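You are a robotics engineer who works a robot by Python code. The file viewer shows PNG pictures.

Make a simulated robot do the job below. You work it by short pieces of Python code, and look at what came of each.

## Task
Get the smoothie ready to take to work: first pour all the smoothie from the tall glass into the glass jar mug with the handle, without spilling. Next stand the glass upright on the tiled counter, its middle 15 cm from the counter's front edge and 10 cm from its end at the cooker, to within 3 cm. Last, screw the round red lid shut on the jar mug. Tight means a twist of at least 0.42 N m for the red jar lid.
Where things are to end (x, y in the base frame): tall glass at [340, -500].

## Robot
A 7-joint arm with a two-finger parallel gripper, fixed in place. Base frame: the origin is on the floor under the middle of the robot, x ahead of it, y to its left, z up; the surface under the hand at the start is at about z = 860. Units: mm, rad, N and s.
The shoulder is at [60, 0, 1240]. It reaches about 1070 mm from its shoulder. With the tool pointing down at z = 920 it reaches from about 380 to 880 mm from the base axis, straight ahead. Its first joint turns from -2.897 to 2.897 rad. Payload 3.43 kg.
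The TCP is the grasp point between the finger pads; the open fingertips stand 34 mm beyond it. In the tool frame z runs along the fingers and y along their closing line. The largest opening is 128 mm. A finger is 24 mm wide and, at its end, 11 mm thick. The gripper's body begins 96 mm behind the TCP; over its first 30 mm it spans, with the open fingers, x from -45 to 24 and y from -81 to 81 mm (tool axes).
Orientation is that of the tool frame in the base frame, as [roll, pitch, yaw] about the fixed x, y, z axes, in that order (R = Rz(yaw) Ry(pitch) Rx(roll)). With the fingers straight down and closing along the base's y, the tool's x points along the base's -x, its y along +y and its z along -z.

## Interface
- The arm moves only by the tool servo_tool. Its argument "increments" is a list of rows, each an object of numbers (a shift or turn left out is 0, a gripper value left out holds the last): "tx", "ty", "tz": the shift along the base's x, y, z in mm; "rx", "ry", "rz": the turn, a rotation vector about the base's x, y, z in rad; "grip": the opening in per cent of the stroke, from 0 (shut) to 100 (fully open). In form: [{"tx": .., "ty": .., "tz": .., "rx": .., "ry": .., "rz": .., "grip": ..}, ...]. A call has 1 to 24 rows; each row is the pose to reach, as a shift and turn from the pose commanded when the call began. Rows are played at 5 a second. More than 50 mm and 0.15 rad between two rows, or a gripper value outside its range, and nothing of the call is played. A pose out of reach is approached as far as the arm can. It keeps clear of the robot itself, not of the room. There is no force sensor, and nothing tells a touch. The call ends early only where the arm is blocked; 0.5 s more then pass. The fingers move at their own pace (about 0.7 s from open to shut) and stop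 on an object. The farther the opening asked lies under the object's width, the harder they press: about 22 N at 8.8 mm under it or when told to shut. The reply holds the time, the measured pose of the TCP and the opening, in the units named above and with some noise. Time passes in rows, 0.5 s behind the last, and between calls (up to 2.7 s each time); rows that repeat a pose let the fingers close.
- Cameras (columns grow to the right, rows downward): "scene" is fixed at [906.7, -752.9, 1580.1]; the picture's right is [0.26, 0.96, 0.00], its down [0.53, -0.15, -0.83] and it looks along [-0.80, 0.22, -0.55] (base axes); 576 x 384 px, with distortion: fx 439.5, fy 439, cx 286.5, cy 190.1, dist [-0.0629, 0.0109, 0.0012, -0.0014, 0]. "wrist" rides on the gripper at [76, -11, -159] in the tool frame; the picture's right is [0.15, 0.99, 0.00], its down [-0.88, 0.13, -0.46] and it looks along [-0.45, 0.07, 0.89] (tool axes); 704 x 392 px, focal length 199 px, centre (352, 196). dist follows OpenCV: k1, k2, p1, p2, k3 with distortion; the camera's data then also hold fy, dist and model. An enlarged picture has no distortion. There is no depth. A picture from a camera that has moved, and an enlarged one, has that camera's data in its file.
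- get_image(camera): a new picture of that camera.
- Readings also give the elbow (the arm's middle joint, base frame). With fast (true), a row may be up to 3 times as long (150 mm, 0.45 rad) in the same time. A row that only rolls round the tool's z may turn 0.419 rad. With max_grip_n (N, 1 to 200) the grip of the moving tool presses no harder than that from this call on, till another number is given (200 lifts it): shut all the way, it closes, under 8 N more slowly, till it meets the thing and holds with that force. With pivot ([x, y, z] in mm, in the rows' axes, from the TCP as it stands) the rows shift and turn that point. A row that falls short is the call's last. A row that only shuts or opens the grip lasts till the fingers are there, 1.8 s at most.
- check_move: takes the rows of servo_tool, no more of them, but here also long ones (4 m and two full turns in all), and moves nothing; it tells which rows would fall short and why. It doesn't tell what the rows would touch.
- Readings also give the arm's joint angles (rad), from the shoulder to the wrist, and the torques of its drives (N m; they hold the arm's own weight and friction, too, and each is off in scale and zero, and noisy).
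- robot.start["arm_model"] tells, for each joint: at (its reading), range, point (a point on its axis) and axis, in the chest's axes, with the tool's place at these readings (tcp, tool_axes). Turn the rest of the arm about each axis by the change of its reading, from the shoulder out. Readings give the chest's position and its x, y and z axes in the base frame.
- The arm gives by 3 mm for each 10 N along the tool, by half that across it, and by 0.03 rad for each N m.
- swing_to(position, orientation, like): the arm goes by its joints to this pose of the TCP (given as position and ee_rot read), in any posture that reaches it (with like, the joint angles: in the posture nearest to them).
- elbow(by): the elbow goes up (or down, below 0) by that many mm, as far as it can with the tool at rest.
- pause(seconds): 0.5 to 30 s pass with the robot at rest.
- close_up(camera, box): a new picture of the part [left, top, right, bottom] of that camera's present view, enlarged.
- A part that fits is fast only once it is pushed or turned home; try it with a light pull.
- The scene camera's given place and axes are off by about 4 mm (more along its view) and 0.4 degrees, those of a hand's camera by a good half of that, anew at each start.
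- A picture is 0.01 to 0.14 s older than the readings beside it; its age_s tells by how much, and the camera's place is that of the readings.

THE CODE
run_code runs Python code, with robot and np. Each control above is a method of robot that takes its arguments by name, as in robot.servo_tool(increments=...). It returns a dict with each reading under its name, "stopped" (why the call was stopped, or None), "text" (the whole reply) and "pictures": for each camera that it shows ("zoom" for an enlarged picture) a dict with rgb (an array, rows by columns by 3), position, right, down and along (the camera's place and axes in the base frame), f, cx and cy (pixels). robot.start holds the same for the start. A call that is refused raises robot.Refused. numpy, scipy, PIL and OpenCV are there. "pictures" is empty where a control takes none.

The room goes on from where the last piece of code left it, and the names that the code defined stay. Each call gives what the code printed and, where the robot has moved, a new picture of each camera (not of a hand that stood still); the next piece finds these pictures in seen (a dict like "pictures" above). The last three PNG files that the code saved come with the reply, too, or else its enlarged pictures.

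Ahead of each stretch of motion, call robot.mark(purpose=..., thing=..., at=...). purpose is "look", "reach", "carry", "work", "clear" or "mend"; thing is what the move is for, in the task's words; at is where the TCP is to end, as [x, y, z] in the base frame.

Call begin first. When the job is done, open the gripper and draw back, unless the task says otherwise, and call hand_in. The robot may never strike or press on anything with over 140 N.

Request:
begin()

```text
The code runs in /workdir/runs/start0.
time: 0.0
position: [-76.7, -551.1, 1302.3]
ee_rot: [-3.141, -0.001, -3.14]
opening: 128.2
joint angles: [1.035, 1.95, 1.229, 1.525, 1.185, 1.904, 0.449]
joint torques: [0.95, 27.79, -11.86, -1.58, 0.07, -0.12, -0.12]
elbow: [230.1, -362.5, 1409.7]
chest position: [61.1, 0.7, 1239.5]
chest axes: [[1.0, -0.0004, 0.0001], [0.0004, 1.0, 0.0001], [-0.0001, -0.0001, 1.0]]
at 0 s; pictures: scene, wrist
```

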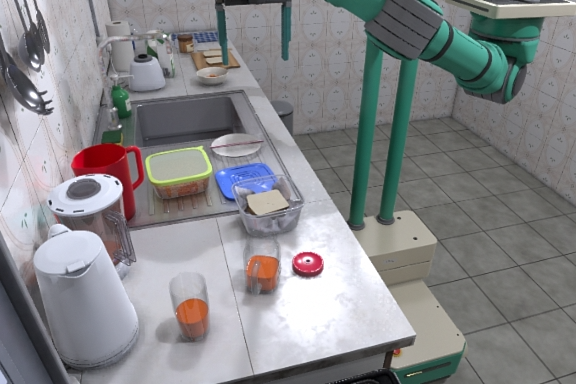

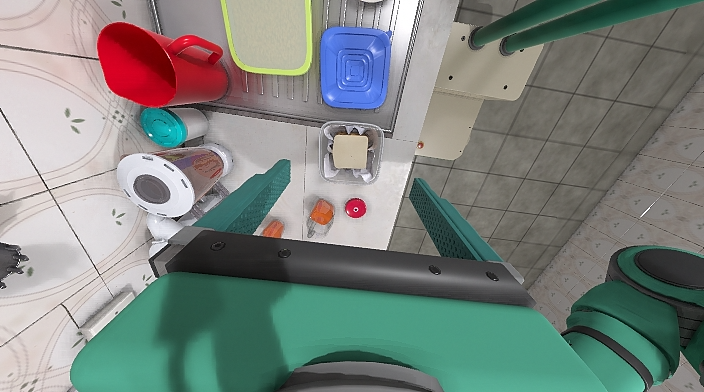

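```python
import json
print({k:(v if k!='pictures' else None) for k,v in robot.start.items()})
for c,p in robot.start['pictures'].items():
    print(c,{k:v for k,v in p.items() if k!='rgb'})
z1=robot.close_up(camera='scene',box=[150,220,342,348])
z2=robot.close_up(camera='scene',box=[230,228,330,300])
z3=robot.close_up(camera='wrist',box=[250,180,390,258])
```

```text
{'stopped': None, 'text': 'time: 0.0\nposition: [-76.7, -551.1, 1302.3]\nee_rot: [-3.141, -0.001, -3.14]\nopening: 128.2\njoint angles: [1.035, 1.95, 1.229, 1.525, 1.185, 1.904, 0.449]\njoint torques: [0.95, 27.79, -11.86, -1.58, 0.07, -0.12, -0.12]\nelbow: [230.1, -362.5, 1409.7]\nchest position: [61.1, 0.7, 1239.5]\nchest axes: [[1.0, -0.0004, 0.0001], [0.0004, 1.0, 0.0001], [-0.0001, -0.0001, 1.0]]', 'time': 0.0, 'position': [-76.7, -551.1, 1302.3], 'ee_rot': [-3.141, -0.001, -3.14], 'opening': 128.2, 'joint angles': [1.035, 1.95, 1.229, 1.525, 1.185, 1.904, 0.449], 'joint torques': [0.95, 27.79, -11.86, -1.58, 0.07, -0.12, -0.12], 'elbow': [230.1, -362.5, 1409.7], 'chest position': [61.1, 0.7, 1239.5], 'chest axes': [[1.0, -0.0004, 0.0001], [0.0004, 1.0, 0.0001], [-0.0001, -0.0001, 1.0]], 'pictures': None, 'arm_model': {'at': [1.03498, 1.94936, 1.22924, 1.52594, 1.18543, 1.9045, 0.44942], 'range': [[-2.86234, 2.86234], [-1.46608, 2.16421], [-2.56563, 2.56563], [0.03491, 2.56563], [-2.86234, 2.86234], [-2.00713, 2.00713], [-3.00197, 3.00197]], 'point': [[0.2, 0.2, 100.1], [0.2, 0.1, 0.1], [62.0, -104.0, 48.3], [170.9, -362.3, 173.4], [86.7, -444.5, 228.3], [-136.3, -552.0, 314.2], [-136.4, -552.0, 244.2]], 'axis': [[-0.0001, -0.0001, -1.0], [-0.8599, -0.5105, 0.0002], [0.4744, -0.7989, 0.3697], [-0.1104, -0.4706, -0.8754], [-0.8512, -0.41, 0.3277], [0.434, -0.9009, 0.0001], [-0.0001, -0.0002, -1.0]], 'slides':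 [False, False, False, False, False, False, False], 'tcp': [-136.4, -552.0, 63.2], 'tool_axes': [[-1.0, 0.0005, 0.0001], [0.0005, 1.0, -0.0002], [-0.0001, -0.0002, -1.0]]}}
scene {'position': array([ 906.7, -752.9, 1580.1]), 'right': array([0.2635, 0.9647, 0.    ]), 'down': array([ 0.5331, -0.1456, -0.8334]), 'along': array([-0.8039,  0.2196, -0.5527]), 'f': 439.5, 'cx': 286.5, 'cy': 190.1, 'fy': 439.0, 'dist': array([-0.0629,  0.0109,  0.0012, -0.0014,  0.    ]), 'model': 'radial', 'age_s': 0.054}
wrist {'position': array([-152.5, -562.4, 1461.9]), 'right': array([-1.459e-01,  9.893e-01,  4.000e-04]), 'down': array([0.88  , 0.1296, 0.4569]), 'along': array([ 0.452 ,  0.067 , -0.8895]), 'f': 199.2, 'cx': 352.0, 'cy': 196.0, 'age_s': 0.039}
at 0 s; pictures: 002_zoom.png, 003_zoom.png, 004_zoom.png
```

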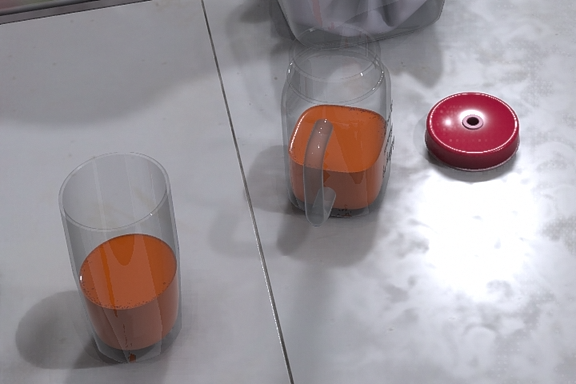

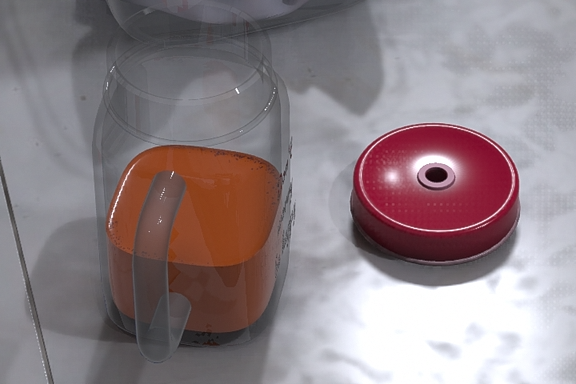

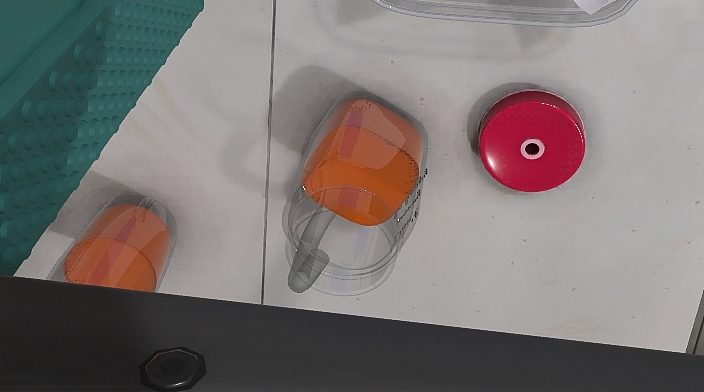

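```python
import cv2
from PIL import Image
from scipy.spatial.transform import Rotation as Rot
from scipy.optimize import least_squares
def cam(z):
    return z['pictures']['zoom'] if 'pictures' in z else z
def proj(c,P):
    P=np.atleast_2d(np.array(P,float))-c['position']
    x=P@c['right']/(P@c['along']); y=P@c['down']/(P@c['along'])
    if 'dist' in c and c['dist'] is not None:
        k1,k2,p1,p2,k3=c['dist']; r2=x*x+y*y
        s=1+k1*r2+k2*r2**2+k3*r2**3
        x,y=x*s+2*p1*x*y+p2*(r2+2*x*x), y*s+p1*(r2+2*y*y)+2*p2*x*y
    return np.c_[c['cx']+c['f']*x, c['cy']+c.get('fy',c['f'])*y]
def ray(c,u,v):
    x=(u-c['cx'])/c['f']; y=(v-c['cy'])/c.get('fy',c['f'])
    if 'dist' in c and c['dist'] is not None:
        x,y=cv2.undistortPoints(np.array([[[x,y]]],float),np.eye(3),np.array(c['dist']))[0,0]
    d=c['along']+x*c['right']+y*c['down']
    return d/np.linalg.norm(d)
def onz(c,u,v,z):
    d=ray(c,u,v); return c['position']+d*(z-c['position'][2])/d[2]
def tri(obs):
    A=np.zeros((3,3));b=np.zeros(3)
    for c,u,v in obs:
        d=ray(c,u,v);M=np.eye(3)-np.outer(d,d);A+=M;b+=M@c['position']
    P=np.linalg.solve(A,b)
    return P,[float(np.linalg.norm(np.cross(P-c['position'],ray(c,u,v)))) for c,u,v in obs]
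def save(c,name,s=2):
    im=cv2.resize(c['rgb'] if isinstance(c,dict) else c,None,fx=s,fy=s,interpolation=cv2.INTER_CUBIC)
    Image.fromarray(im).save(name)
for z in (z1,z2,z3): print({k:v for k,v in cam(z).items() if k!='rgb'})
S0=robot.start['pictures']['scene'];W0=robot.start['pictures']['wrist']
print(tri([(cam(z2),436,175),(cam(z3),532.5,149)]))
zg=robot.close_up(camera='scene',box=[130,262,250,342])
zj=robot.close_up(camera='scene',box=[215,228,320,298])
zw=robot.close_up(camera='wrist',box=[270,185,387,250])
save(cam(zg),'a.png');save(cam(zj),'b.png');save(cam(zw),'c.png')
```

```text
{'position': array([ 906.7, -752.9, 1580.1]), 'right': array([0.2635, 0.9647, 0.    ]), 'down': array([ 0.5331, -0.1456, -0.8334]), 'along': array([-0.8039,  0.2196, -0.5527]), 'f': 1298.8, 'cx': 409.0, 'cy': -88.6, 'age_s': 0.054}
{'position': array([ 906.7, -752.9, 1580.1]), 'right': array([0.2635, 0.9647, 0.    ]), 'down': array([ 0.5331, -0.1456, -0.8334]), 'along': array([-0.8039,  0.2196, -0.5527]), 'f': 2326.6, 'cx': 322.1, 'cy': -200.9, 'age_s': 0.054}
{'position': array([-152.5, -562.4, 1461.9]), 'right': array([-1.459e-01,  9.893e-01,  4.000e-04]), 'down': array([0.88  , 0.1296, 0.4569]), 'along': array([ 0.452 ,  0.067 , -0.8895]), 'f': 1001.2, 'cx': 512.8, 'cy': 80.4, 'age_s': 0.039}
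(array([ 190.67931065, -501.80887158,  882.07815891]), [3.8600106848298266, 3.860010684829842])
at 0 s; pictures: a.png, b.png, c.png
```

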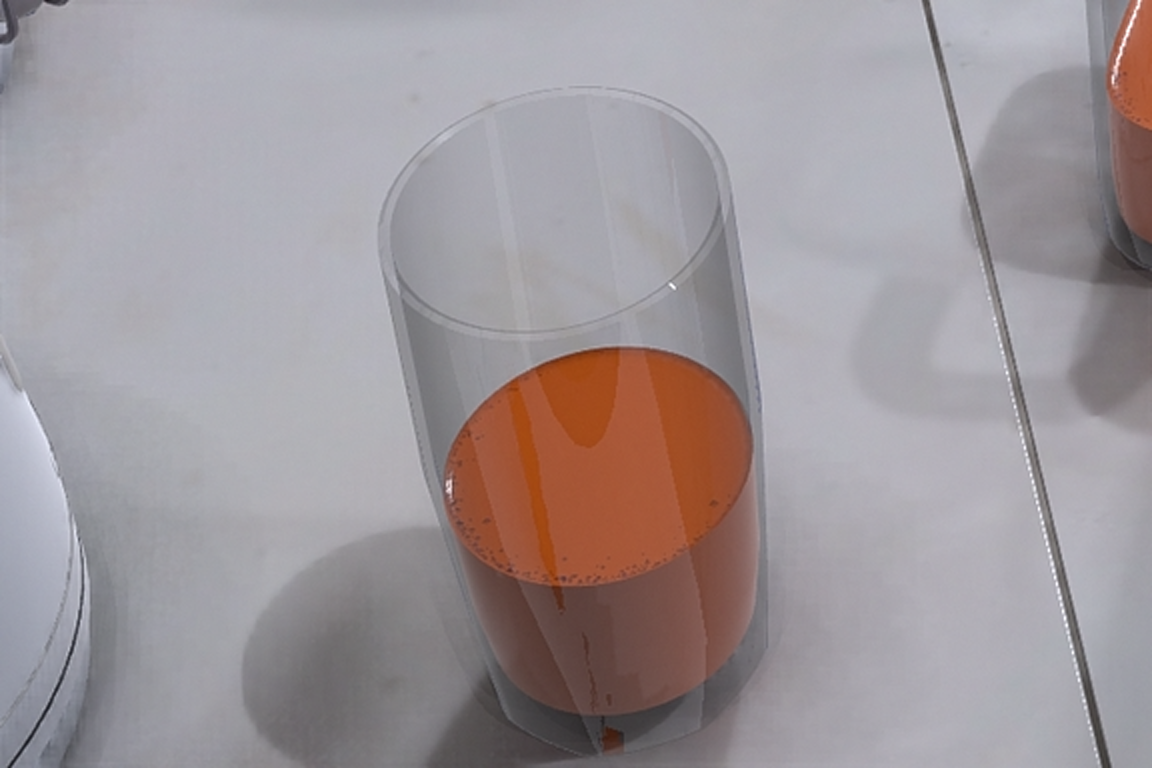

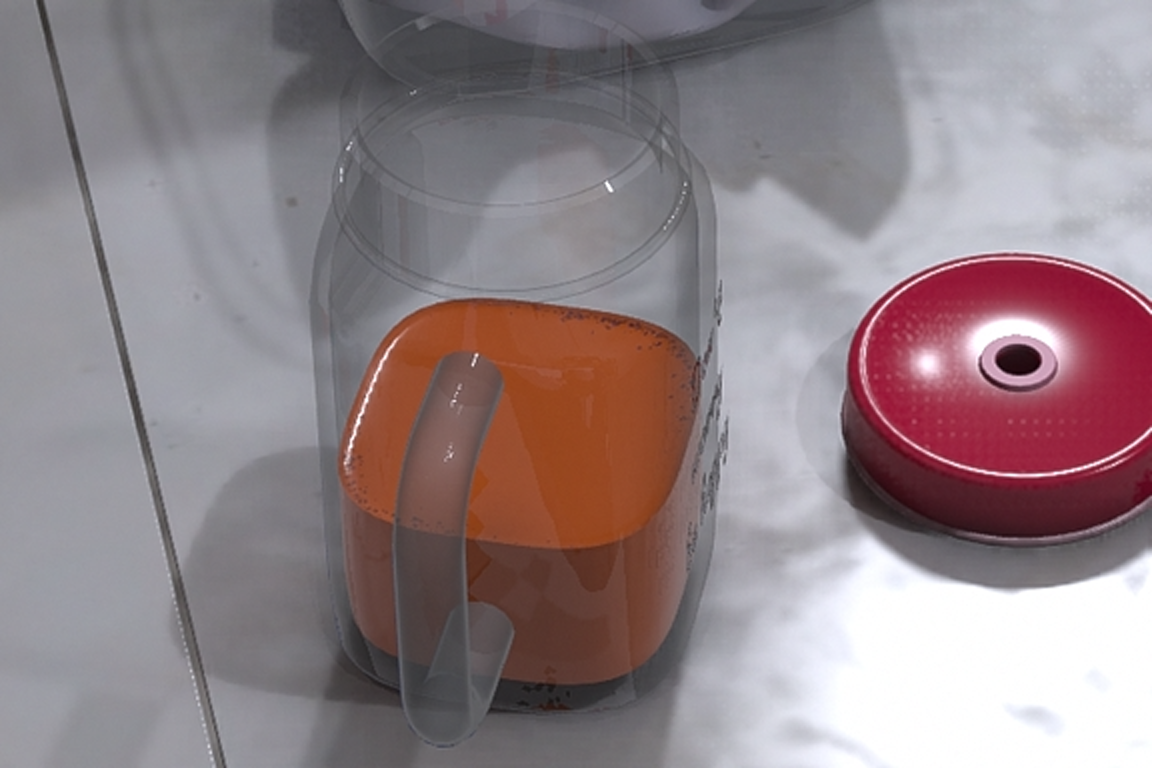

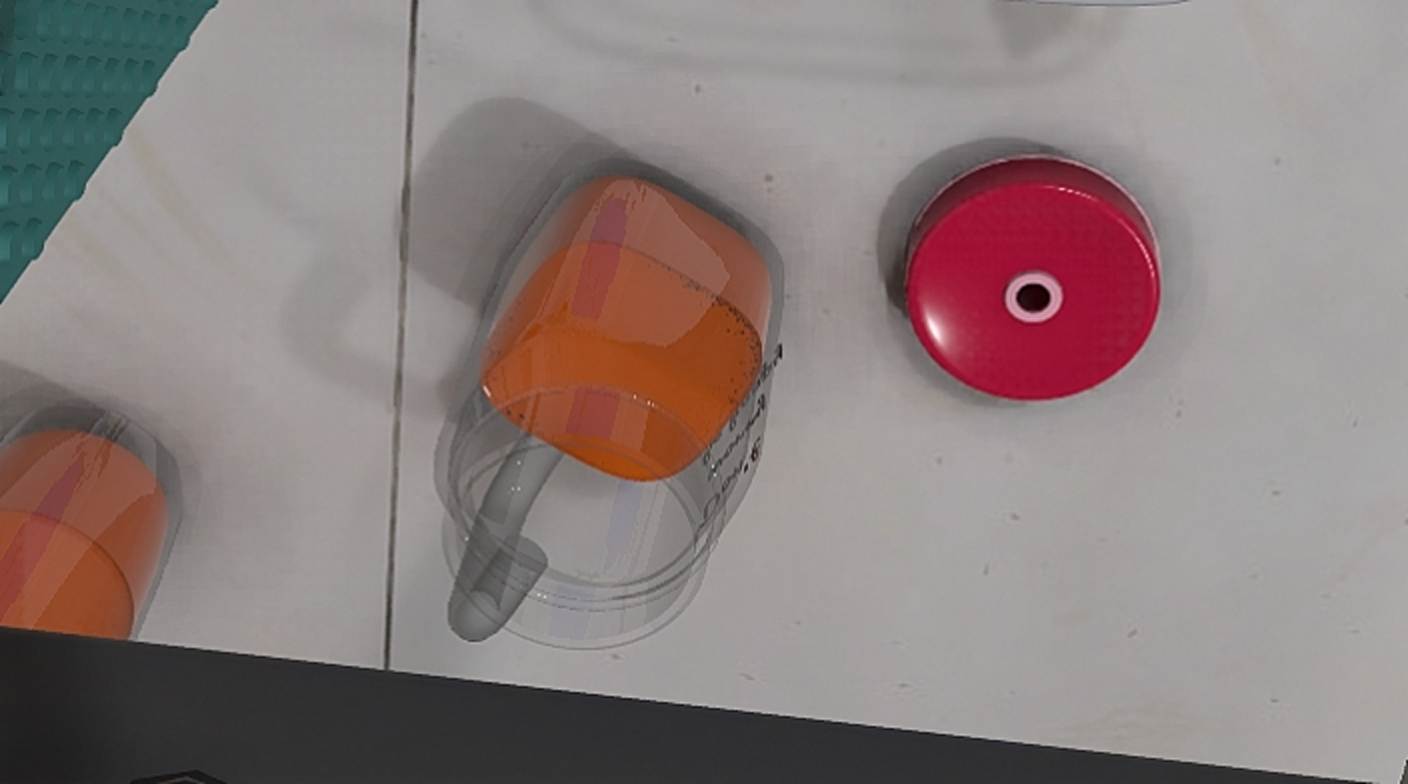

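```python
def fitcirc(obs,x0,fix=None):
    # obs: list of (cam,pts); x0=[x,y,z,r]
    def res(p):
        q=p if fix is None else np.array([p[0],p[1],fix,p[3]])
        out=[]
        for c,pts in obs:
            for u,v in pts:
                P=onz(c,u,v,q[2]); out.append(np.hypot(P[0]-q[0],P[1]-q[1])-q[3])
        return out
    r=least_squares(res,x0); 
    return np.round(r.x,1),np.round(np.std(r.fun),2)
G=cam(zg);J=cam(zj);Wz=cam(zw)
rimG=np.array([(378,243),(400,180),(480,110),(580,86),(680,110),(728,175),(700,268),(620,322),(520,338),(420,305)])/2
liqG=np.array([(443,485),(470,418),(540,365),(620,346),(700,367),(753,440),(720,525),(650,571),(580,586),(490,565)])/2
botG=np.array([(480,690),(520,735),(610,757),(700,730),(750,680),(768,630)])/2
for z in (980,990,1000,1010): print('rim',fitcirc([(G,rimG)],[300,-700,z,35],z))
for z in (910,920,930): print('liq',fitcirc([(G,liqG)],[300,-700,z,35],z))
print('bot',fitcirc([(G,botG)],[300,-700,860,35],860))
rimJ=np.array([(340,105),(365,160),(420,198),(500,216),(590,202),(660,150),(679,90),(650,35)])/2
rimJw=np.array([(443,540),(470,595),(520,635),(585,650),(660,625),(700,570)])/2
print('jar rim',fitcirc([(J,rimJ),(Wz,rimJw)],[200,-600,990,35]))
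for z in (980,990,1000,1010): print('jar',fitcirc([(J,rimJ)],[300,-700,z,35],z),fitcirc([(Wz,rimJw)],[300,-700,z,35],z))
za=robot.close_up(camera='scene',box=[190,200,466,384])
zb=robot.close_up(camera='scene',box=[0,130,300,384])
zc=robot.close_up(camera='wrist',box=[200,90,480,260])
save(cam(za),'a.png');save(cam(zb),'b.png');save(cam(zc),'c.png')
```

```text
rim (array([ 292.1, -777.5, 1055.7,   34.3]), np.float64(0.45))
rim (array([ 302.4, -777.1,  990.1,   33.8]), np.float64(0.44))
rim (array([ 312.6, -776.7, 1000. ,   33.2]), np.float64(0.43))
rim (array([ 322.9, -776.2, 1010. ,   32.6]), np.float64(0.43))
liq (array([ 296.1, -777.9,  910. ,   31.7]), np.float64(0.26))
liq (array([ 305.2, -777.5,  919.4,   31.2]), np.float64(0.26))
liq (array([ 314.4, -777.2,  902.9,   30.8]), np.float64(0.25))
bot (array([ 299.8, -778.9,  860. ,   30.8]), np.float64(0.27))
jar rim (array([ 209.9, -613.4,  991.3,   32.3]), np.float64(2.57))
jar (array([154156.2,  15033.7,   2186.7, 154741. ]), np.float64(16.19)) (array([140755.5,   -443.4,    980. , 140516.5]), np.float64(11.64))
jar (array([380220.5,  38041.5,    990. , 381961.8]), np.float64(15.92)) (array([177007.6,   -433.8,    990. , 176776.7]), np.float64(11.4))
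jar (array([284786.1,  28308.5,   1000. , 286021.1]), np.float64(15.65)) (array([156836.9,   -548.4,   1000. , 156614. ]), np.float64(11.16))
jar (array([374226.9,  37374.6,   1142.9, 375908.7]), np.float64(15.38)) (array([129135.4,   -443.7,   1010. , 128920.8]), np.float64(10.92))
at 0 s; pictures: a.png, b.png, c.png
```

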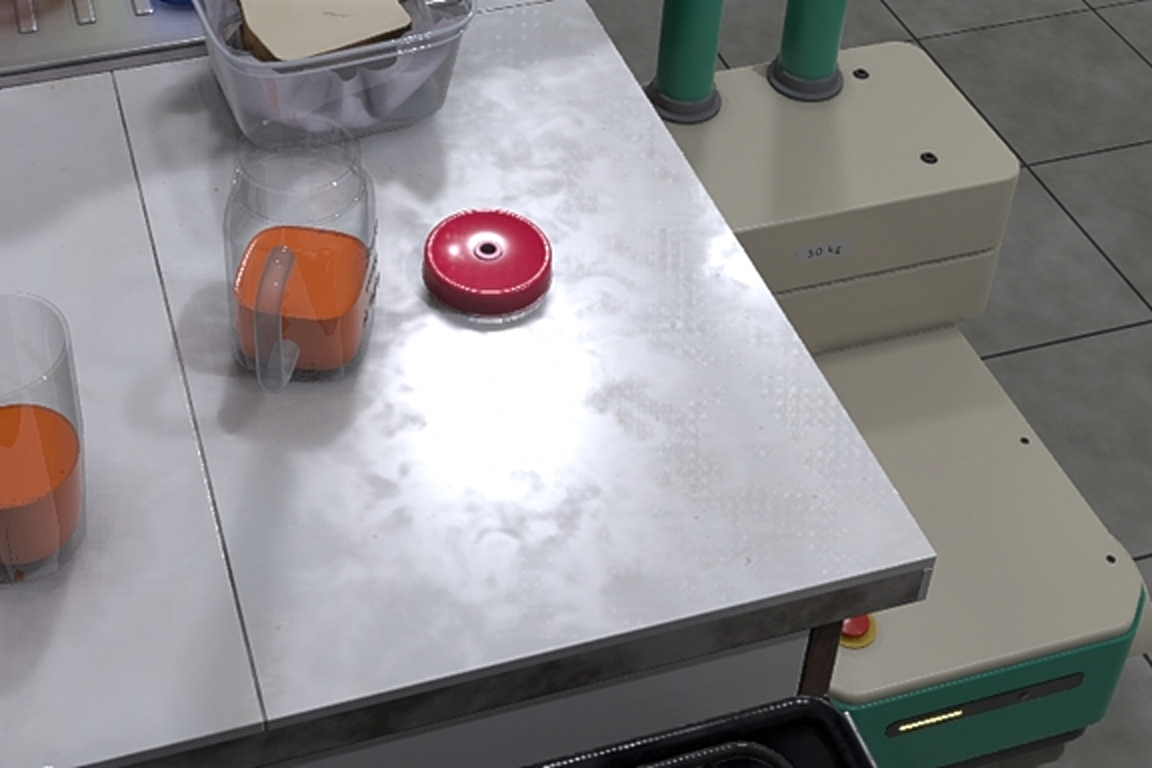

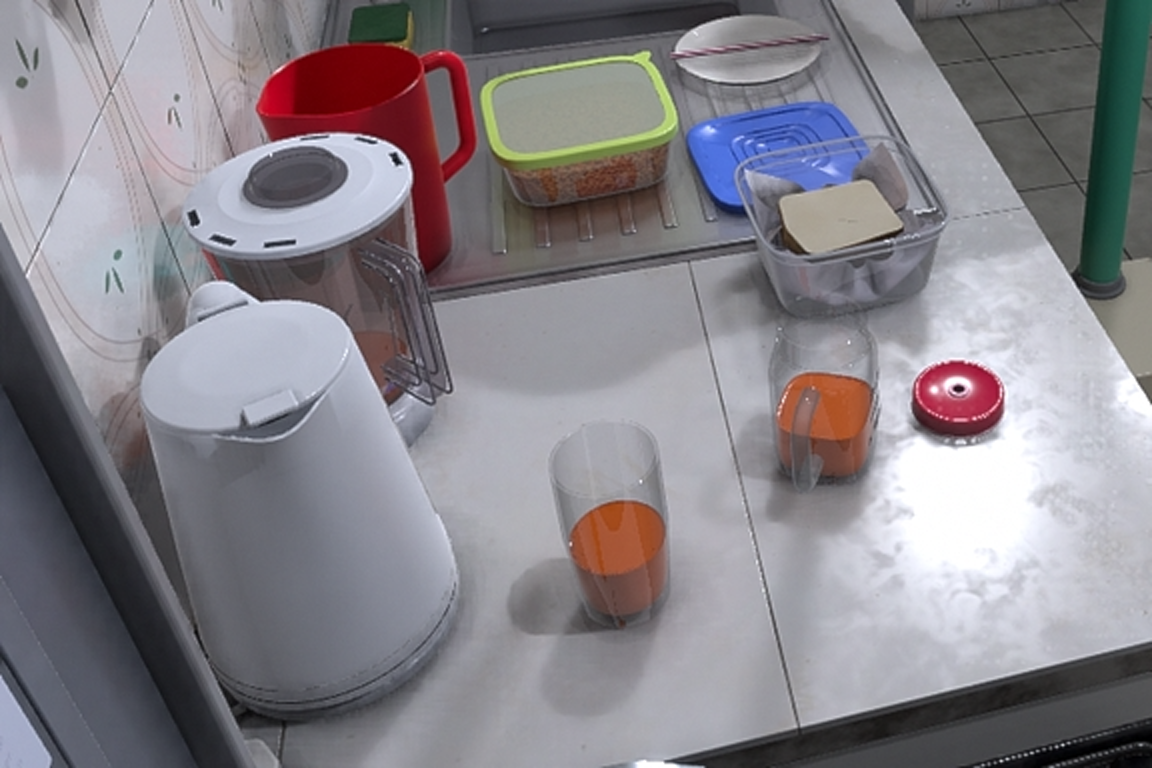

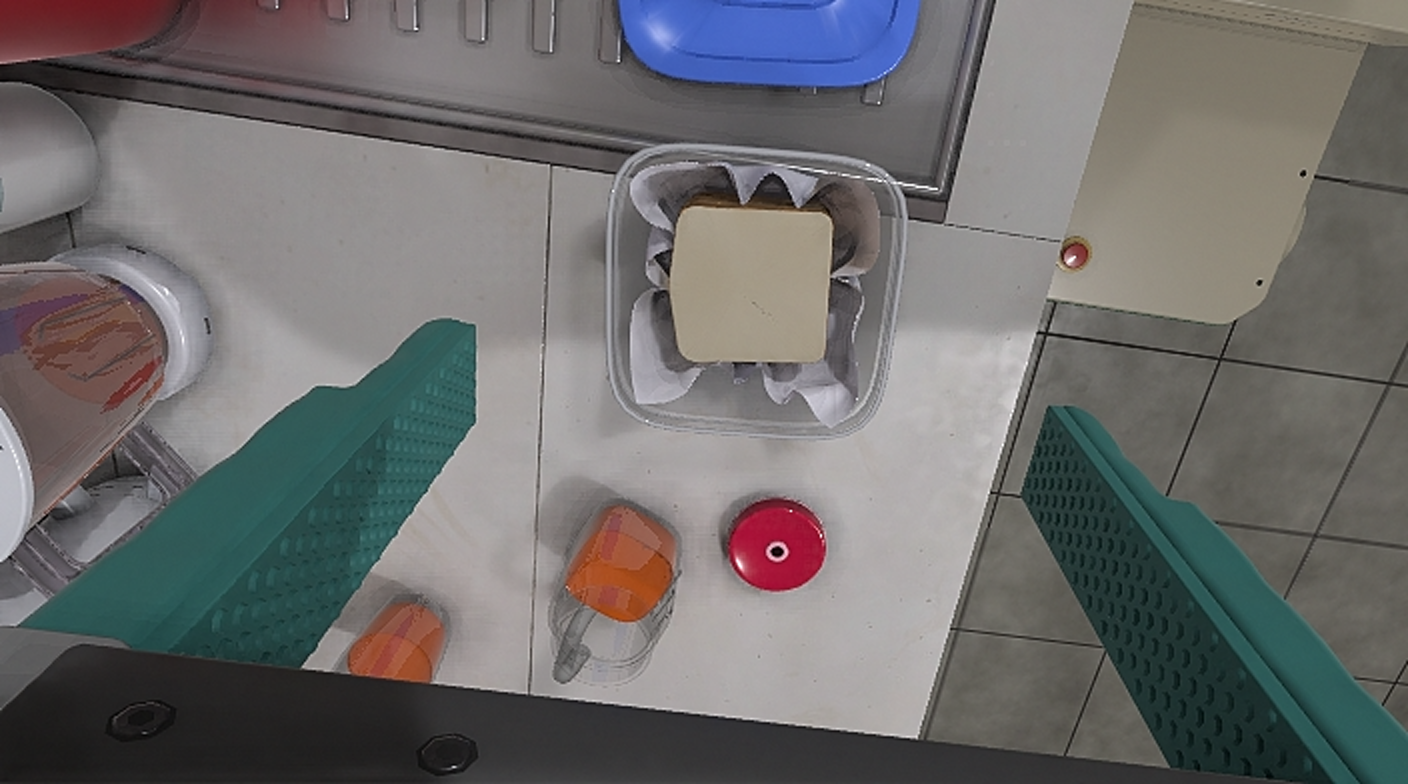

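```python
A=cam(za);B=cam(zb);C=cam(zc)
np.set_printoptions(precision=1,suppress=True)
def o(c,u,v,z=860): return onz(c,u/2,v/2,z)
print('corner',o(A,935,556),'joint end',o(A,265,722),'joint sink',o(A,112,72),o(B,691,261),'front',o(A,585,0),o(B,1027,208))
print('wrist: joint sink',o(C,551,166),'joint',o(C,529,692),'front',o(C,1062,240),o(C,918,738),o(C,1133,2))
print('tri joint/sink',tri([(B,691/2,261/2),(C,551/2,166/2)]))
print('tri front joint',tri([(B,1027/2,208/2),(C,1062/2,240/2)]))
print('lid',o(A,487,249,880),o(C,778,551,880))
print('kettle base',o(B,458,590),o(B,400,680),o(B,280,718))
print('blender handle',o(B,452,390,940),o(B,420,270,1050),o(B,410,180,1100))
print('box',o(C,612,400,940),o(C,850,437,940),o(C,905,200,940), tri([(B,738/2,175/2),(C,625/2,160/2)]))
print('jar rim',fitcirc([(J,rimJ)],[210,-613,991,32],991),fitcirc([(Wz,rimJw)],[210,-613,991,32],991))
lidtop=np.array([(851,365),(900,283),(1010,253),(1120,280),(1020,482),(900,450),(1120,462)])/2
print(fitcirc([(J,lidtop)],[190,-500,880,35],880))
lidw=np.array([(908,290),(940,355),(1030,400),(1120,368),(1159,290),(1120,212),(1035,183),(950,212)])/2
print(fitcirc([(Wz,lidw)],[190,-500,880,35],880))
```

```text
corner [ 431.7 -354.7  860. ] joint end [ 433.1 -685.5  860. ] joint sink [ -60.3 -687.   860. ] [ -61.5 -684.7  860. ] front [ -56.4 -355.   860. ] [ -60.7 -354.6  860. ]
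wrist: joint sink [ -51.7 -678.7  860. ] joint [ 369.  -678.7  860. ] front [ -54.1 -349.9  860. ] [ 370.8 -347.8  860. ] [-191.6 -349.3  860. ]
tri joint/sink (array([ -53.1, -681.6,  865.1]), [3.838760731739194, 3.8387607317389802])
tri front joint (array([ -55.3, -354.3,  864.7]), [2.6135060919642026, 2.6135060919641986])
lid [ 188.9 -505.6  880. ] [ 192.2 -497.5  880. ]
kettle base [ 269.  -889.3  860. ] [ 332.4 -924.3  860. ] [ 341.1 -995.1  860. ]
blender handle [ 154.8 -880.1  940. ] [ 155.7 -880.7 1050. ] [ 120.5 -878.5 1100. ]
box [  65.7 -620.7  940. ] [  68.8 -472.7  940. ] [ -75.6 -469.9  940. ] (array([ -74.3, -628.8,  937.4]), [4.587279757755192, 4.587279757755389])
jar rim (array([ 208.4, -616. ,  991. ,   32.5]), np.float64(0.5)) (array([ 212.7, -609.5,  991.3,   31.1]), np.float64(0.45))
(array([ 190.1, -505.7,  880.1,   35.5]), np.float64(0.29))
(array([ 191.4, -497.7, 1910.4,   35.2]), np.float64(0.58))
at 0 s; pictures: none, as the robot has not moved
```

```python
np.set_printoptions(precision=2,suppress=True)
def adj(c,d):
    c=dict(c); R=Rot.from_rotvec(d[3:6]).as_matrix()
    c['position']=c['position']+d[:3]
    for k in ('right','down','along'): c[k]=R@c[k]
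    return c
def Rof(r): return Rot.from_euler('xyz',r['ee_rot']).as_matrix()
def adjw(c,d,Rt):
    return adj(c,np.r_[Rt@d[:3],Rt@d[3:6]])
R0=Rof(robot.start)
def res(p):
    ds=p[:6];dw=p[6:12];yj=p[12];xs=p[13];lid=p[14:17];zc=p[17]
    a,b,j=adj(A,ds),adj(B,ds),adj(J,ds); c,w=adjw(C,dw,R0),adjw(Wz,dw,R0)
    r=[]
    r+=list(o(a,935,556,zc)[:2]-[440,-350]); r+=list(o(a,265,722,zc)[:2]-[440,yj]); r+=list(o(a,112,72,zc)[:2]-[xs,yj])
    r+=[o(a,585,0,zc)[1]+350]; r+=list(o(b,1027,208,zc)[:2]-[xs,-350])
    r+=list(o(c,551,166,zc)[:2]-[xs,yj]); r+=[o(c,529,692,zc)[1]-yj]; r+=list(o(c,1062,240,zc)[:2]-[xs,-350]); r+=[o(c,918,738,zc)[1]+350]
    r+=list(o(j,1018,359,lid[2])[:2]-lid[:2]); r+=list(o(w,1033,297,lid[2])[:2]-lid[:2])
    r+=list(ds[:3]/4)+list(ds[3:]/0.006)+list(dw[:3]/2)+list(dw[3:]/0.004)+[(zc-860)/2]
    return np.array(r)
s=least_squares(res,np.r_[np.zeros(12),-680,-54,192,-499,882,860]); print(s.x[:3],s.x[3:6]*57.3,s.x[6:9],s.x[9:12]*57.3,s.x[12:]); print(s.fun)
DS=s.x[:6];DW=s.x[6:12]
Ja,Ga,Wa=adj(J,DS),adj(G,DS),adjw(Wz,DW,R0)
print('jar rim',fitcirc([(Ja,rimJ),(Wa,rimJw)],[210,-610,990,32]))
print('lid',fitcirc([(Ja,lidtop),(Wa,lidw)],[190,-500,880,35]))
print('glass bot',fitcirc([(Ga,botG)],[300,-770,860,35],860))
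for z in (985,990,995): print('rim',fitcirc([(Ga,rimG)],[300,-770,z,35],z))
print('handle top root',tri([(Ja,472/2,372/2),(Wa,525/2,555/2)]))
print('handle top out',tri([(Ja,432/2,500/2),(Wa,475/2,615/2)]))
liqJ=np.array([(342,462),(365,510),(450,535),(570,548),(650,520),(690,430),(695,365),(640,322),(560,306),(470,298),(410,318),(365,390)])/2
print(np.array([onz(Ja,u,v,913) for u,v in liqJ]))
AM=robot.start['arm_model']; CH=np.array(robot.start['chest position']); CA=np.array(robot.start['chest axes']).T
q0=np.array(AM['at']);RNG=np.array(AM['range'])
def fk(q,full=False):
    R=np.eye(3);t=np.zeros(3);pts=[];axs=[]
    for i in range(7):
        p=np.array(AM['point'][i]);a=np.array(AM['axis'][i]);a=a/np.linalg.norm(a)
        pts.append(CH+CA@(R@p+t));axs.append(CA@R@a)
        Ri=Rot.from_rotvec(a*(q[i]-q0[i])).as_matrix()
        t=R@(p-Ri@p)+t;R=R@Ri
    P=CH+CA@(R@np.array(AM['tcp'])+t);Rt=CA@R@np.array(AM['tool_axes']).T
    return (P,Rt,np.array(pts),np.array(axs)) if full else (P,Rt)
def ik(P,R,qs,w=0.3):
    def f(q):
        p,r=fk(q); return np.r_[p-P,300*Rot.from_matrix(r@R.T).as_rotvec(),w*(q-qs)]
    s=least_squares(f,np.clip(qs,RNG[:,0]+1e-3,RNG[:,1]-1e-3),bounds=(RNG[:,0],RNG[:,1])); return s.x,np.linalg.norm(s.fun[:6])
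print(fk(q0,True))
```

```text
[ 3.75  2.24 -0.02] [ 0.08 -0.19 -0.18] [-1.11 -0.51 -0.53] [ 0.02 -0.06  0.18] [-680.83  -50.6   196.06 -499.69  878.7   859.47]
[-0.59 -0.29  0.08 -0.06  0.08 -0.16  0.03  0.21  0.42  0.57  0.82 -0.6
 -0.86 -0.55  0.38 -0.01 -0.08  0.01  0.08  0.94  0.56 -0.    0.22 -0.55
 -0.52 -0.55 -0.25 -0.27  0.1  -0.28  0.77 -0.26]
jar rim (array([ 215.2, -611.2,  989.3,   32.2]), np.float64(0.66))
lid (array([ 195.8, -499.4,  876.7,   35.5]), np.float64(0.54))
glass bot (array([ 307.5, -773.8,  860. ,   30.8]), np.float64(0.26))
rim (array([ 305. , -772.2,  985. ,   33.9]), np.float64(0.42))
rim (array([ 310.1, -772.1,  985.5,   33.6]), np.float64(0.42))
rim (array([ 315.2, -771.9,  995. ,   33.3]), np.float64(0.41))
handle top root (array([ 248.55, -627.53,  953.74]), [0.21718184105924776, 0.21718184105930166])
handle top out (array([ 274.55, -640.68,  948.49]), [0.06440609411091162, 0.06440609411106113])
[[ 223.84 -649.48  913.  ]
 [ 238.03 -647.71  913.  ]
 [ 249.02 -633.18  913.  ]
 [ 258.56 -611.59  913.  ]
 [ 255.33 -594.87  913.  ]
 [ 233.26 -581.13  913.  ]
 [ 215.43 -575.46  913.  ]
 [ 200.16 -583.08  913.  ]
 [ 191.18 -597.72  913.  ]
 [ 183.95 -614.99  913.  ]
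 [ 186.6  -628.09  913.  ]
 [ 204.97 -641.11  913.  ]]
(array([ -75.53, -551.25, 1302.63]), array([[-1.,  0., -0.],
       [ 0.,  1., -0.],
       [ 0., -0., -1.]]), array([[  61.29,    0.89, 1339.6 ],
       [  61.3 ,    0.8 , 1239.6 ],
       [ 123.05, -103.33, 1287.8 ],
       [ 231.84, -361.69, 1412.88],
       [ 147.6 , -443.86, 1467.76],
       [ -75.45, -551.28, 1553.63],
       [ -75.55, -551.27, 1483.63]]), array([[-0.  ,  0.  , -1.  ],
       [-0.86, -0.51,  0.  ],
       [ 0.47, -0.8 ,  0.37],
       [-0.11, -0.47, -0.88],
       [-0.85, -0.41,  0.33],
       [ 0.43, -0.9 ,  0.  ],
       [-0.  , -0.  , -1.  ]]))
at 0 s; pictures: none, as the robot has not moved
```

```python
def Rside(az,p):
    az,p=np.radians(az),np.radians(p)
    z=np.array([np.cos(az)*np.cos(p),np.sin(az)*np.cos(p),-np.sin(p)])
    x=np.array([np.cos(az)*np.sin(p),np.sin(az)*np.sin(p),np.cos(p)])
    return np.c_[x,np.cross(z,x),z]
GL=np.array([307.5,-772.5,930]);JAR=np.array([215.2,-611.2,989.3]);LID=np.array([196,-499.6,878])
def interp(P0,R0,P1,R1,n):
    rv=Rot.from_matrix(R1@R0.T).as_rotvec()
    return [(P0+(P1-P0)*t,Rot.from_rotvec(rv*t).as_matrix()@R0) for t in np.linspace(0,1,n+1)[1:]]
def track(path,q,show=1):
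    for i,(P,R) in enumerate(path):
        q,e=ik(P,R,q)
        if i%show==show-1 or i==len(path)-1: print(P,q,round(e,1),'elbow',fk(q,True)[2][3].round(),'wr',fk(q,True)[2][5].round())
    return q
P0=np.array(robot.start['position'])
for az,p in ((-130,20),(-135,25)):
    print(az,p)
    Rg=Rside(az,p); pre=GL-Rg[:,2]*90+[0,0,60]
    q=track(interp(P0,R0,pre,Rg,12),q0,3)
    q=track(interp(pre,Rg,GL,Rg,3),q,3)
    for az2 in (-115,):
        Rp=Rside(az2,p); h=np.array([np.cos(np.radians(az2)),np.sin(np.radians(az2)),0]); d=np.cross(h,[0,0,1])
        q1=track(interp(GL,Rg,JAR-d*90+[0,0,10],Rp,4),q,4)
        path=[]
        for t in np.radians(np.arange(10,140,10)):
            Rt=Rot.from_rotvec(h*t).as_matrix()
            path.append((JAR-d*10+[0,0,20]-Rt@(d*33+[0,0,57]),Rt@Rp))
        q2=track(path,q1,3)
        track(interp(JAR-d*90+[0,0,10],Rp,np.array([340,-500,930]),Rside(-100,p),4),q1,4)
```

```text
-130 20
[  32.94 -590.25 1231.92] [0.71 1.71 1.16 1.71 1.32 1.64 0.44] 0.0 elbow [ 360. -308. 1318.] wr [ 100. -551. 1471.]
[ 142.58 -629.41 1161.54] [0.48 1.44 1.14 1.74 1.44 1.42 0.54] 0.0 elbow [ 428. -233. 1202.] wr [ 261. -543. 1365.]
[ 252.22 -668.56 1091.16] [0.36 1.19 1.11 1.6  1.46 1.23 0.73] 0.0 elbow [ 433. -176. 1093.] wr [ 400. -532. 1241.]
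[ 361.86 -707.71 1020.78] [0.37 1.   0.98 1.28 1.33 1.11 1.02] 0.0 elbow [ 401. -166. 1022.] wr [ 513. -527. 1107.]
[ 307.5 -772.5  930. ] [0.55 0.94 0.98 1.07 1.33 1.   1.19] 0.0 elbow [ 355. -219. 1003.] wr [ 459. -592. 1016.]
[ 296.77 -649.24  999.3 ] [0.14 0.76 1.14 1.81 1.83 0.93 0.5 ] 0.0 elbow [364. -79. 936.] wr [ 396. -435. 1085.]
[ 275.99 -639.55  976.44] [0.04 0.66 1.29 1.95 2.17 0.79 0.79] 0.0 elbow [334. -49. 903.] wr [ 337. -408. 1051.]
[ 283.96 -643.26 1009.38] [0.   0.68 1.37 2.01 2.41 0.64 1.05] 0.0 elbow [340. -40. 906.] wr [ 316. -398. 1052.]
[ 275.92 -639.52 1042.3 ] [-0.04  0.7   1.46  2.05  2.65  0.44  1.32] 0.0 elbow [344. -29. 909.] wr [ 298. -389. 1042.]
[ 254.05 -629.31 1066.38] [-0.07  0.71  1.55  2.05  2.86  0.23  1.61] 0.0 elbow [346. -19. 910.] wr [ 286. -384. 1023.]
[ 244.61 -624.92 1071.22] [-0.08  0.7   1.57  2.05  2.86  0.15  1.78] 0.0 elbow [345. -16. 908.] wr [ 285. -383. 1016.]
[ 340. -500.  930.] [-0.46  0.36  1.37  2.12  2.07  1.09  0.56] 0.0 elbow [223.  37. 836.] wr [ 381. -268. 1016.]
-135 25
[  33.77 -592.03 1233.73] [0.73 1.72 1.16 1.68 1.31 1.67 0.47] 0.0 elbow [ 355. -312. 1322.] wr [  98. -559. 1474.]
[ 144.24 -632.96 1165.17] [0.51 1.48 1.14 1.68 1.41 1.47 0.58] 0.0 elbow [ 421. -245. 1215.] wr [ 260. -559. 1375.]
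[ 254.71 -673.89 1096.6 ] [0.4  1.25 1.11 1.51 1.41 1.31 0.78] 0.0 elbow [ 432. -196. 1118.] wr [ 404. -555. 1260.]
[ 365.18 -714.82 1028.04] [0.42 1.09 0.99 1.16 1.3  1.21 1.07] 0.0 elbow [ 408. -192. 1059.] wr [ 526. -554. 1134.]
[ 307.5 -772.5  930. ] [0.59 1.02 1.   0.97 1.32 1.1  1.22] 0.0 elbow [ 360. -240. 1031.] wr [ 468. -612. 1036.]
[ 296.77 -649.24  999.3 ] [0.15 0.82 1.16 1.82 1.87 0.98 0.42] 0.0 elbow [381. -86. 956.] wr [ 393. -443. 1105.]
[ 275.99 -639.55  976.44] [0.06 0.71 1.32 1.99 2.29 0.85 0.63] 0.0 elbow [351. -55. 918.] wr [ 324. -411. 1068.]
[ 283.96 -643.26 1009.38] [0.02 0.7  1.39 2.05 2.6  0.7  0.85] 0.0 elbow [347. -44. 913.] wr [ 297. -398. 1062.]
[ 275.92 -639.52 1042.3 ] [-0.02  0.64  1.45  2.08  2.86  0.51  1.17] 0.0 elbow [326. -34. 894.] wr [ 276. -389. 1042.]
[ 254.05 -629.31 1066.38] [-0.06  0.55  1.48  2.07  2.86  0.26  1.74] 0.0 elbow [294. -25. 871.] wr [ 267. -384. 1013.]
[ 244.61 -624.92 1071.22] [-0.08  0.56  1.52  2.05  2.86  0.16  1.89] 0.0 elbow [298. -21. 873.] wr [ 267. -384. 1003.]
[ 340. -500.  930.] [-0.42  0.48  1.4   2.14  2.11  1.1   0.43] 0.0 elbow [265.  48. 856.] wr [ 380. -276. 1036.]
at 0 s; pictures: none, as the robot has not moved
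```

```python
zd=robot.close_up(camera='scene',box=[100,300,420,384])
ze=robot.close_up(camera='scene',box=[180,0,576,200])
save(cam(zd),'a.png');save(cam(ze),'b.png');save(W0,'c.png')
Sa=adj(S0,DS)
for z in (860,900,950,1000): print(z,onz(Sa,388,369,z),onz(Sa,172,383,z))
```

```text
860 [ 495.08 -439.13  860.  ] [ 418.13 -825.78  860.  ]
900 [ 518.15 -456.44  900.  ] [ 445.48 -821.61  900.  ]
950 [ 547.   -478.07  950.  ] [ 479.67 -816.39  950.  ]
1000 [ 575.84 -499.7  1000.  ] [ 513.85 -811.18 1000.  ]
at 0 s; pictures: a.png, b.png, c.png
```

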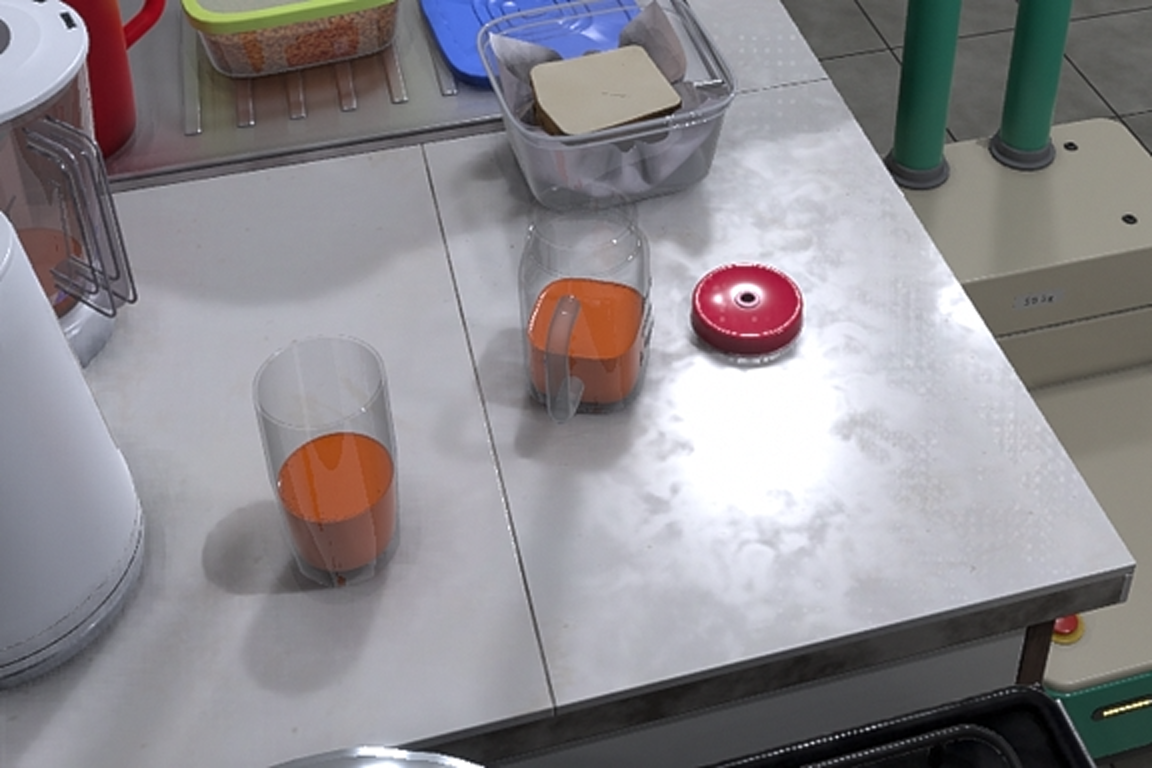

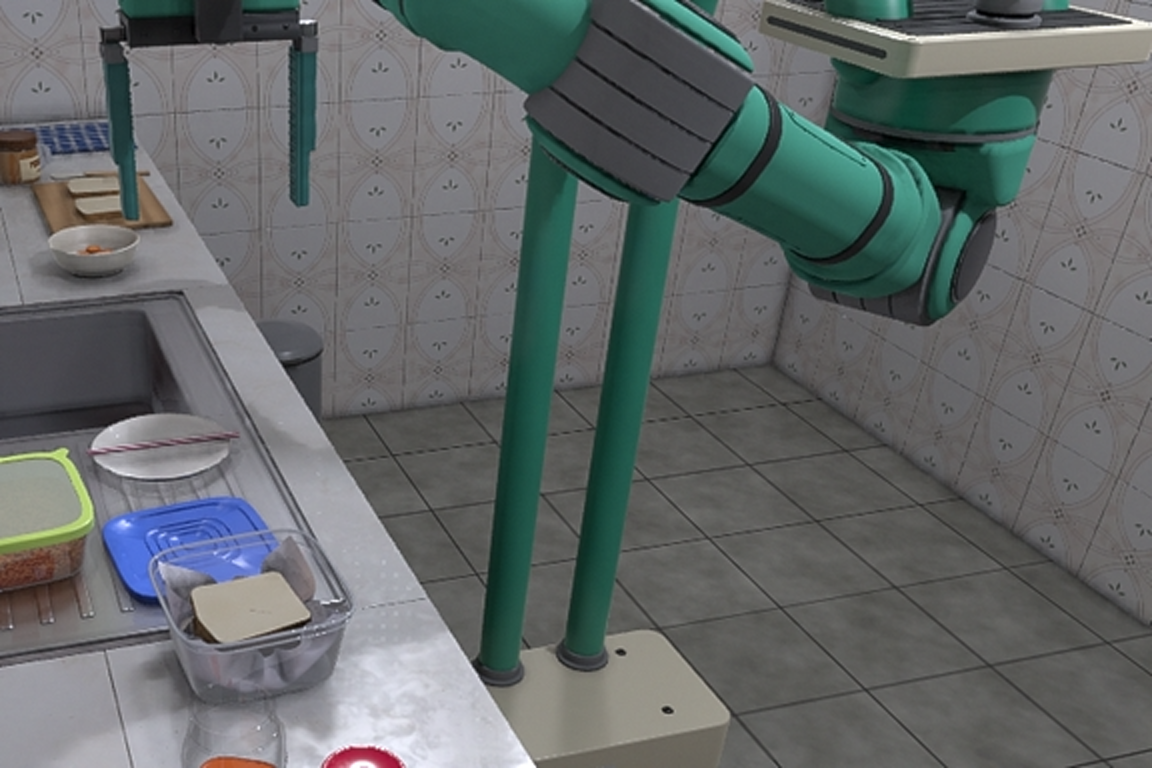

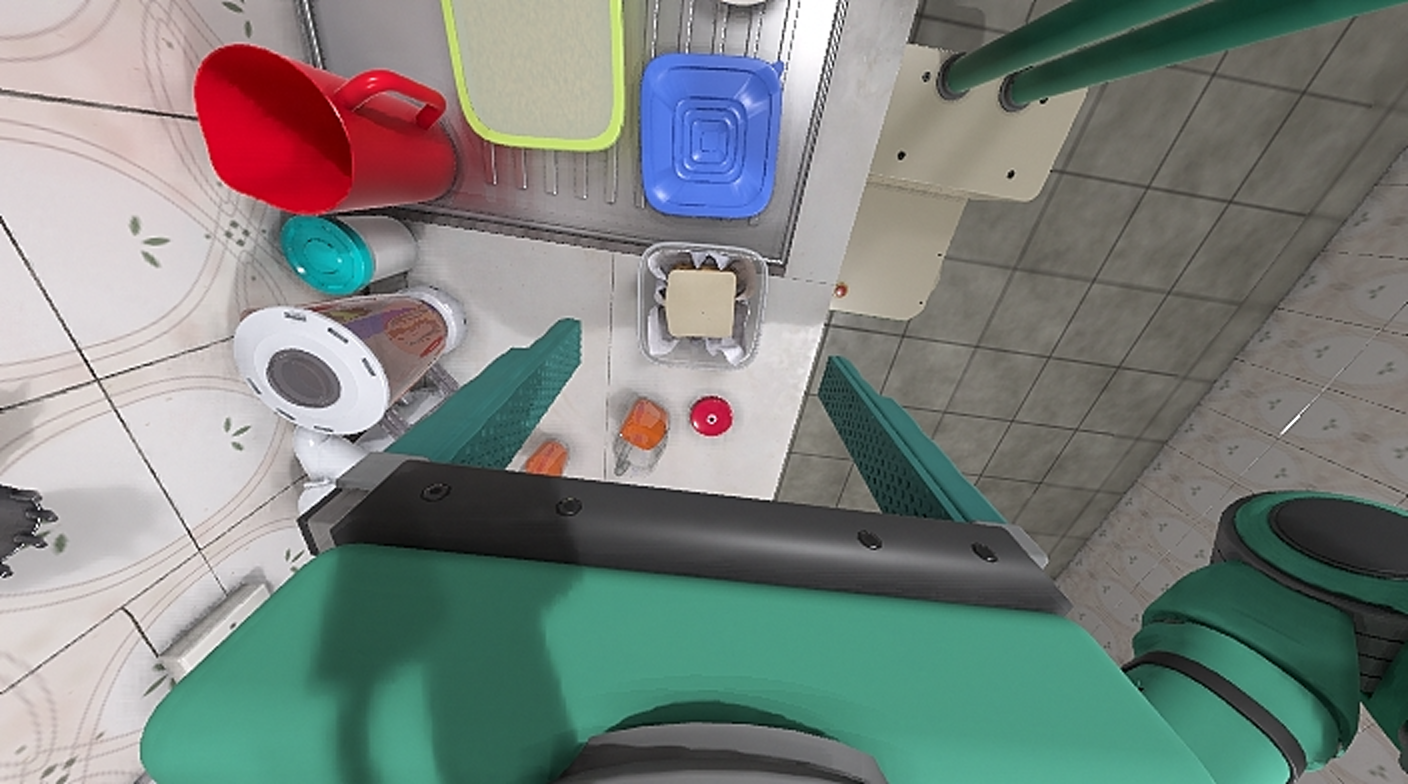

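```python
CMD={'P':np.array(robot.start['position'],float),'R':Rof(robot.start)}
LOG=[]
def rows_of(path,grips=None):
    rows=[]
    for i,(P,R) in enumerate(path):
        d=P-CMD['P'];rv=Rot.from_matrix(R@CMD['R'].T).as_rotvec()
        r=dict(tx=float(d[0]),ty=float(d[1]),tz=float(d[2]),rx=float(rv[0]),ry=float(rv[1]),rz=float(rv[2]))
        if grips is not None:
            g=grips[i] if hasattr(grips,'__len__') else grips
            if g is not None: r['grip']=float(g)
        rows.append(r)
    return rows
def steps(path):
    pp=[(CMD['P'],CMD['R'])]+list(path)
    return max(np.linalg.norm(b[0]-a[0]) for a,b in zip(pp,pp[1:])),max(Rot.from_matrix(b[1]@a[1].T).magnitude() for a,b in zip(pp,pp[1:]))
def play(path,grips=None,quiet=False,**kw):
    global last
    r=robot.servo_tool(increments=rows_of(path,grips),**kw)
    if r['stopped']:
        print('STOPPED',r['stopped'],r['text']); CMD['P']=np.array(r['position']);CMD['R']=Rof(r)
    else: CMD['P'],CMD['R']=path[-1][0].copy(),path[-1][1].copy()
    last=r;LOG.append(r)
    if not quiet:
        print('t',r['time'],'pos',r['position'],'err',np.array(r['position'])-CMD['P'],'rot err',np.round(Rot.from_matrix(Rof(r)@CMD['R'].T).as_rotvec()*1000,1),'open',r['opening'])
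        print('  q',r['joint angles'],'tau',r['joint torques'],'elbow',r['elbow'])
    return r
def ease(n,a=0.25,b=0.25):
    # trapezoid speed profile
    t=np.linspace(0,1,1001);v=np.minimum(1,np.minimum(t/a if a else 1+0*t,(1-t)/b if b else 1+0*t));s=np.cumsum(v);s=(s-s[0])/(s[-1]-s[0])
    return np.interp(np.linspace(0,1,n+1)[1:],t,s)
def bez(pts,t):
    pts=[np.array(p,float) for p in pts]
    while len(pts)>1: pts=[a+(b-a)*t for a,b in zip(pts,pts[1:])]
    return pts[0]
def curve(ctrl,R1,n,a=0.25,b=0.25,rs=(0,1),P0=None,R0=None):
    P0=CMD['P'] if P0 is None else P0; R0=CMD['R'] if R0 is None else R0
    ts=np.linspace(0,1,401);pp=np.array([bez([P0]+list(ctrl),t) for t in ts]);L=np.r_[0,np.cumsum(np.linalg.norm(np.diff(pp,axis=0),axis=1))]
    rv=Rot.from_matrix(R1@R0.T).as_rotvec();out=[]
    for s in ease(n,a,b):
        t=np.interp(s*L[-1],L,ts) if L[-1]>1e-6 else s
        u=np.clip((s-rs[0])/(rs[1]-rs[0]),0,1)
        out.append((bez([P0]+list(ctrl),t),Rot.from_rotvec(rv*u).as_matrix()@R0))
    return out
Rg=Rside(-131,25)
pre=GL-Rg[:,2]*70+[0,0,85]
path=curve([[230,-620,1210],pre],Rg,16)
print(pre,steps(path))
print(robot.check_move(increments=rows_of(path))['text'])
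robot.mark(purpose='reach',thing='tall glass',at=GL.tolist())
r=play(path,[100]*8+[85]*8)
```

```text
[ 349.12 -724.62 1044.58] (np.float64(44.744350780277905), 0.11583632548084583)
every row is in reach
t 4.4 pos [351.1, -725.2, 1046.5] err [ 1.98 -0.58  1.92] rot err [ 3.8 -2.4 -0.1] open 109.2
  q [0.414, 1.091, 1.002, 1.246, 1.365, 1.14, 0.939] tau [1.83, 33.99, -9.88, 7.16, -0.85, -0.69, -0.16] elbow [408.1, -191.5, 1059.2]
at 4 s; pictures: scene, wrist
```

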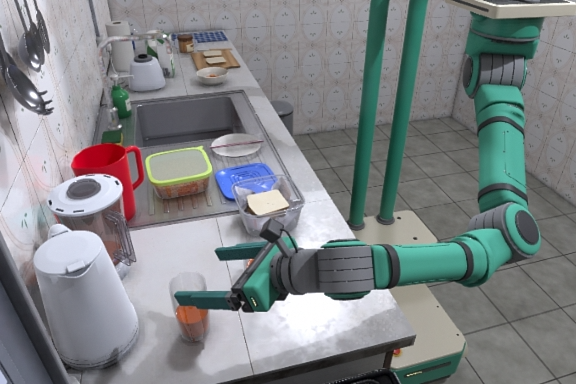

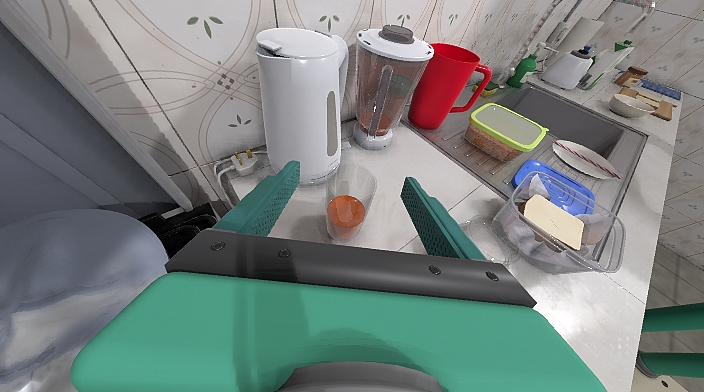

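```python
def wcam(z,Rt=None):
    c=cam(z) if 'pictures' in z else z
    return adjw(c,DW,CMD['R'] if Rt is None else Rt)
def scam(z): return adj(cam(z),DS)
def circ(Cn,r,n=90,R=np.eye(3)):
    t=np.linspace(0,2*np.pi,n); return np.array(Cn)+(R@np.array([r*np.cos(t),r*np.sin(t),0*t])).T
def overlay(c,curves,name,s=2,col=(0,255,0)):
    im=cv2.resize(c['rgb'],None,fx=s,fy=s,interpolation=cv2.INTER_CUBIC).copy()
    for cv in curves:
        for u,v in proj(c,cv):
            cv2.circle(im,(int(round(u*s)),int(round(v*s))),1,col,-1)
    Image.fromarray(im).save(name)
w1=robot.close_up(camera='wrist',box=[270,155,435,247]); W1=wcam(w1)
w2=robot.close_up(camera='wrist',box=[430,200,570,278]); W2=wcam(w2)
overlay(W1,[circ([307.5,-772.5,987.5],33.8,40),circ([307.5,-772.5,860],30.8,40)],'a.png')
overlay(W2,[circ(JAR,32.2,40)],'b.png')
s1=robot.close_up(camera='scene',box=[150,200,400,367]); save(cam(s1),'c.png')
```

```text
at 4 s; pictures: a.png, b.png, c.png
```

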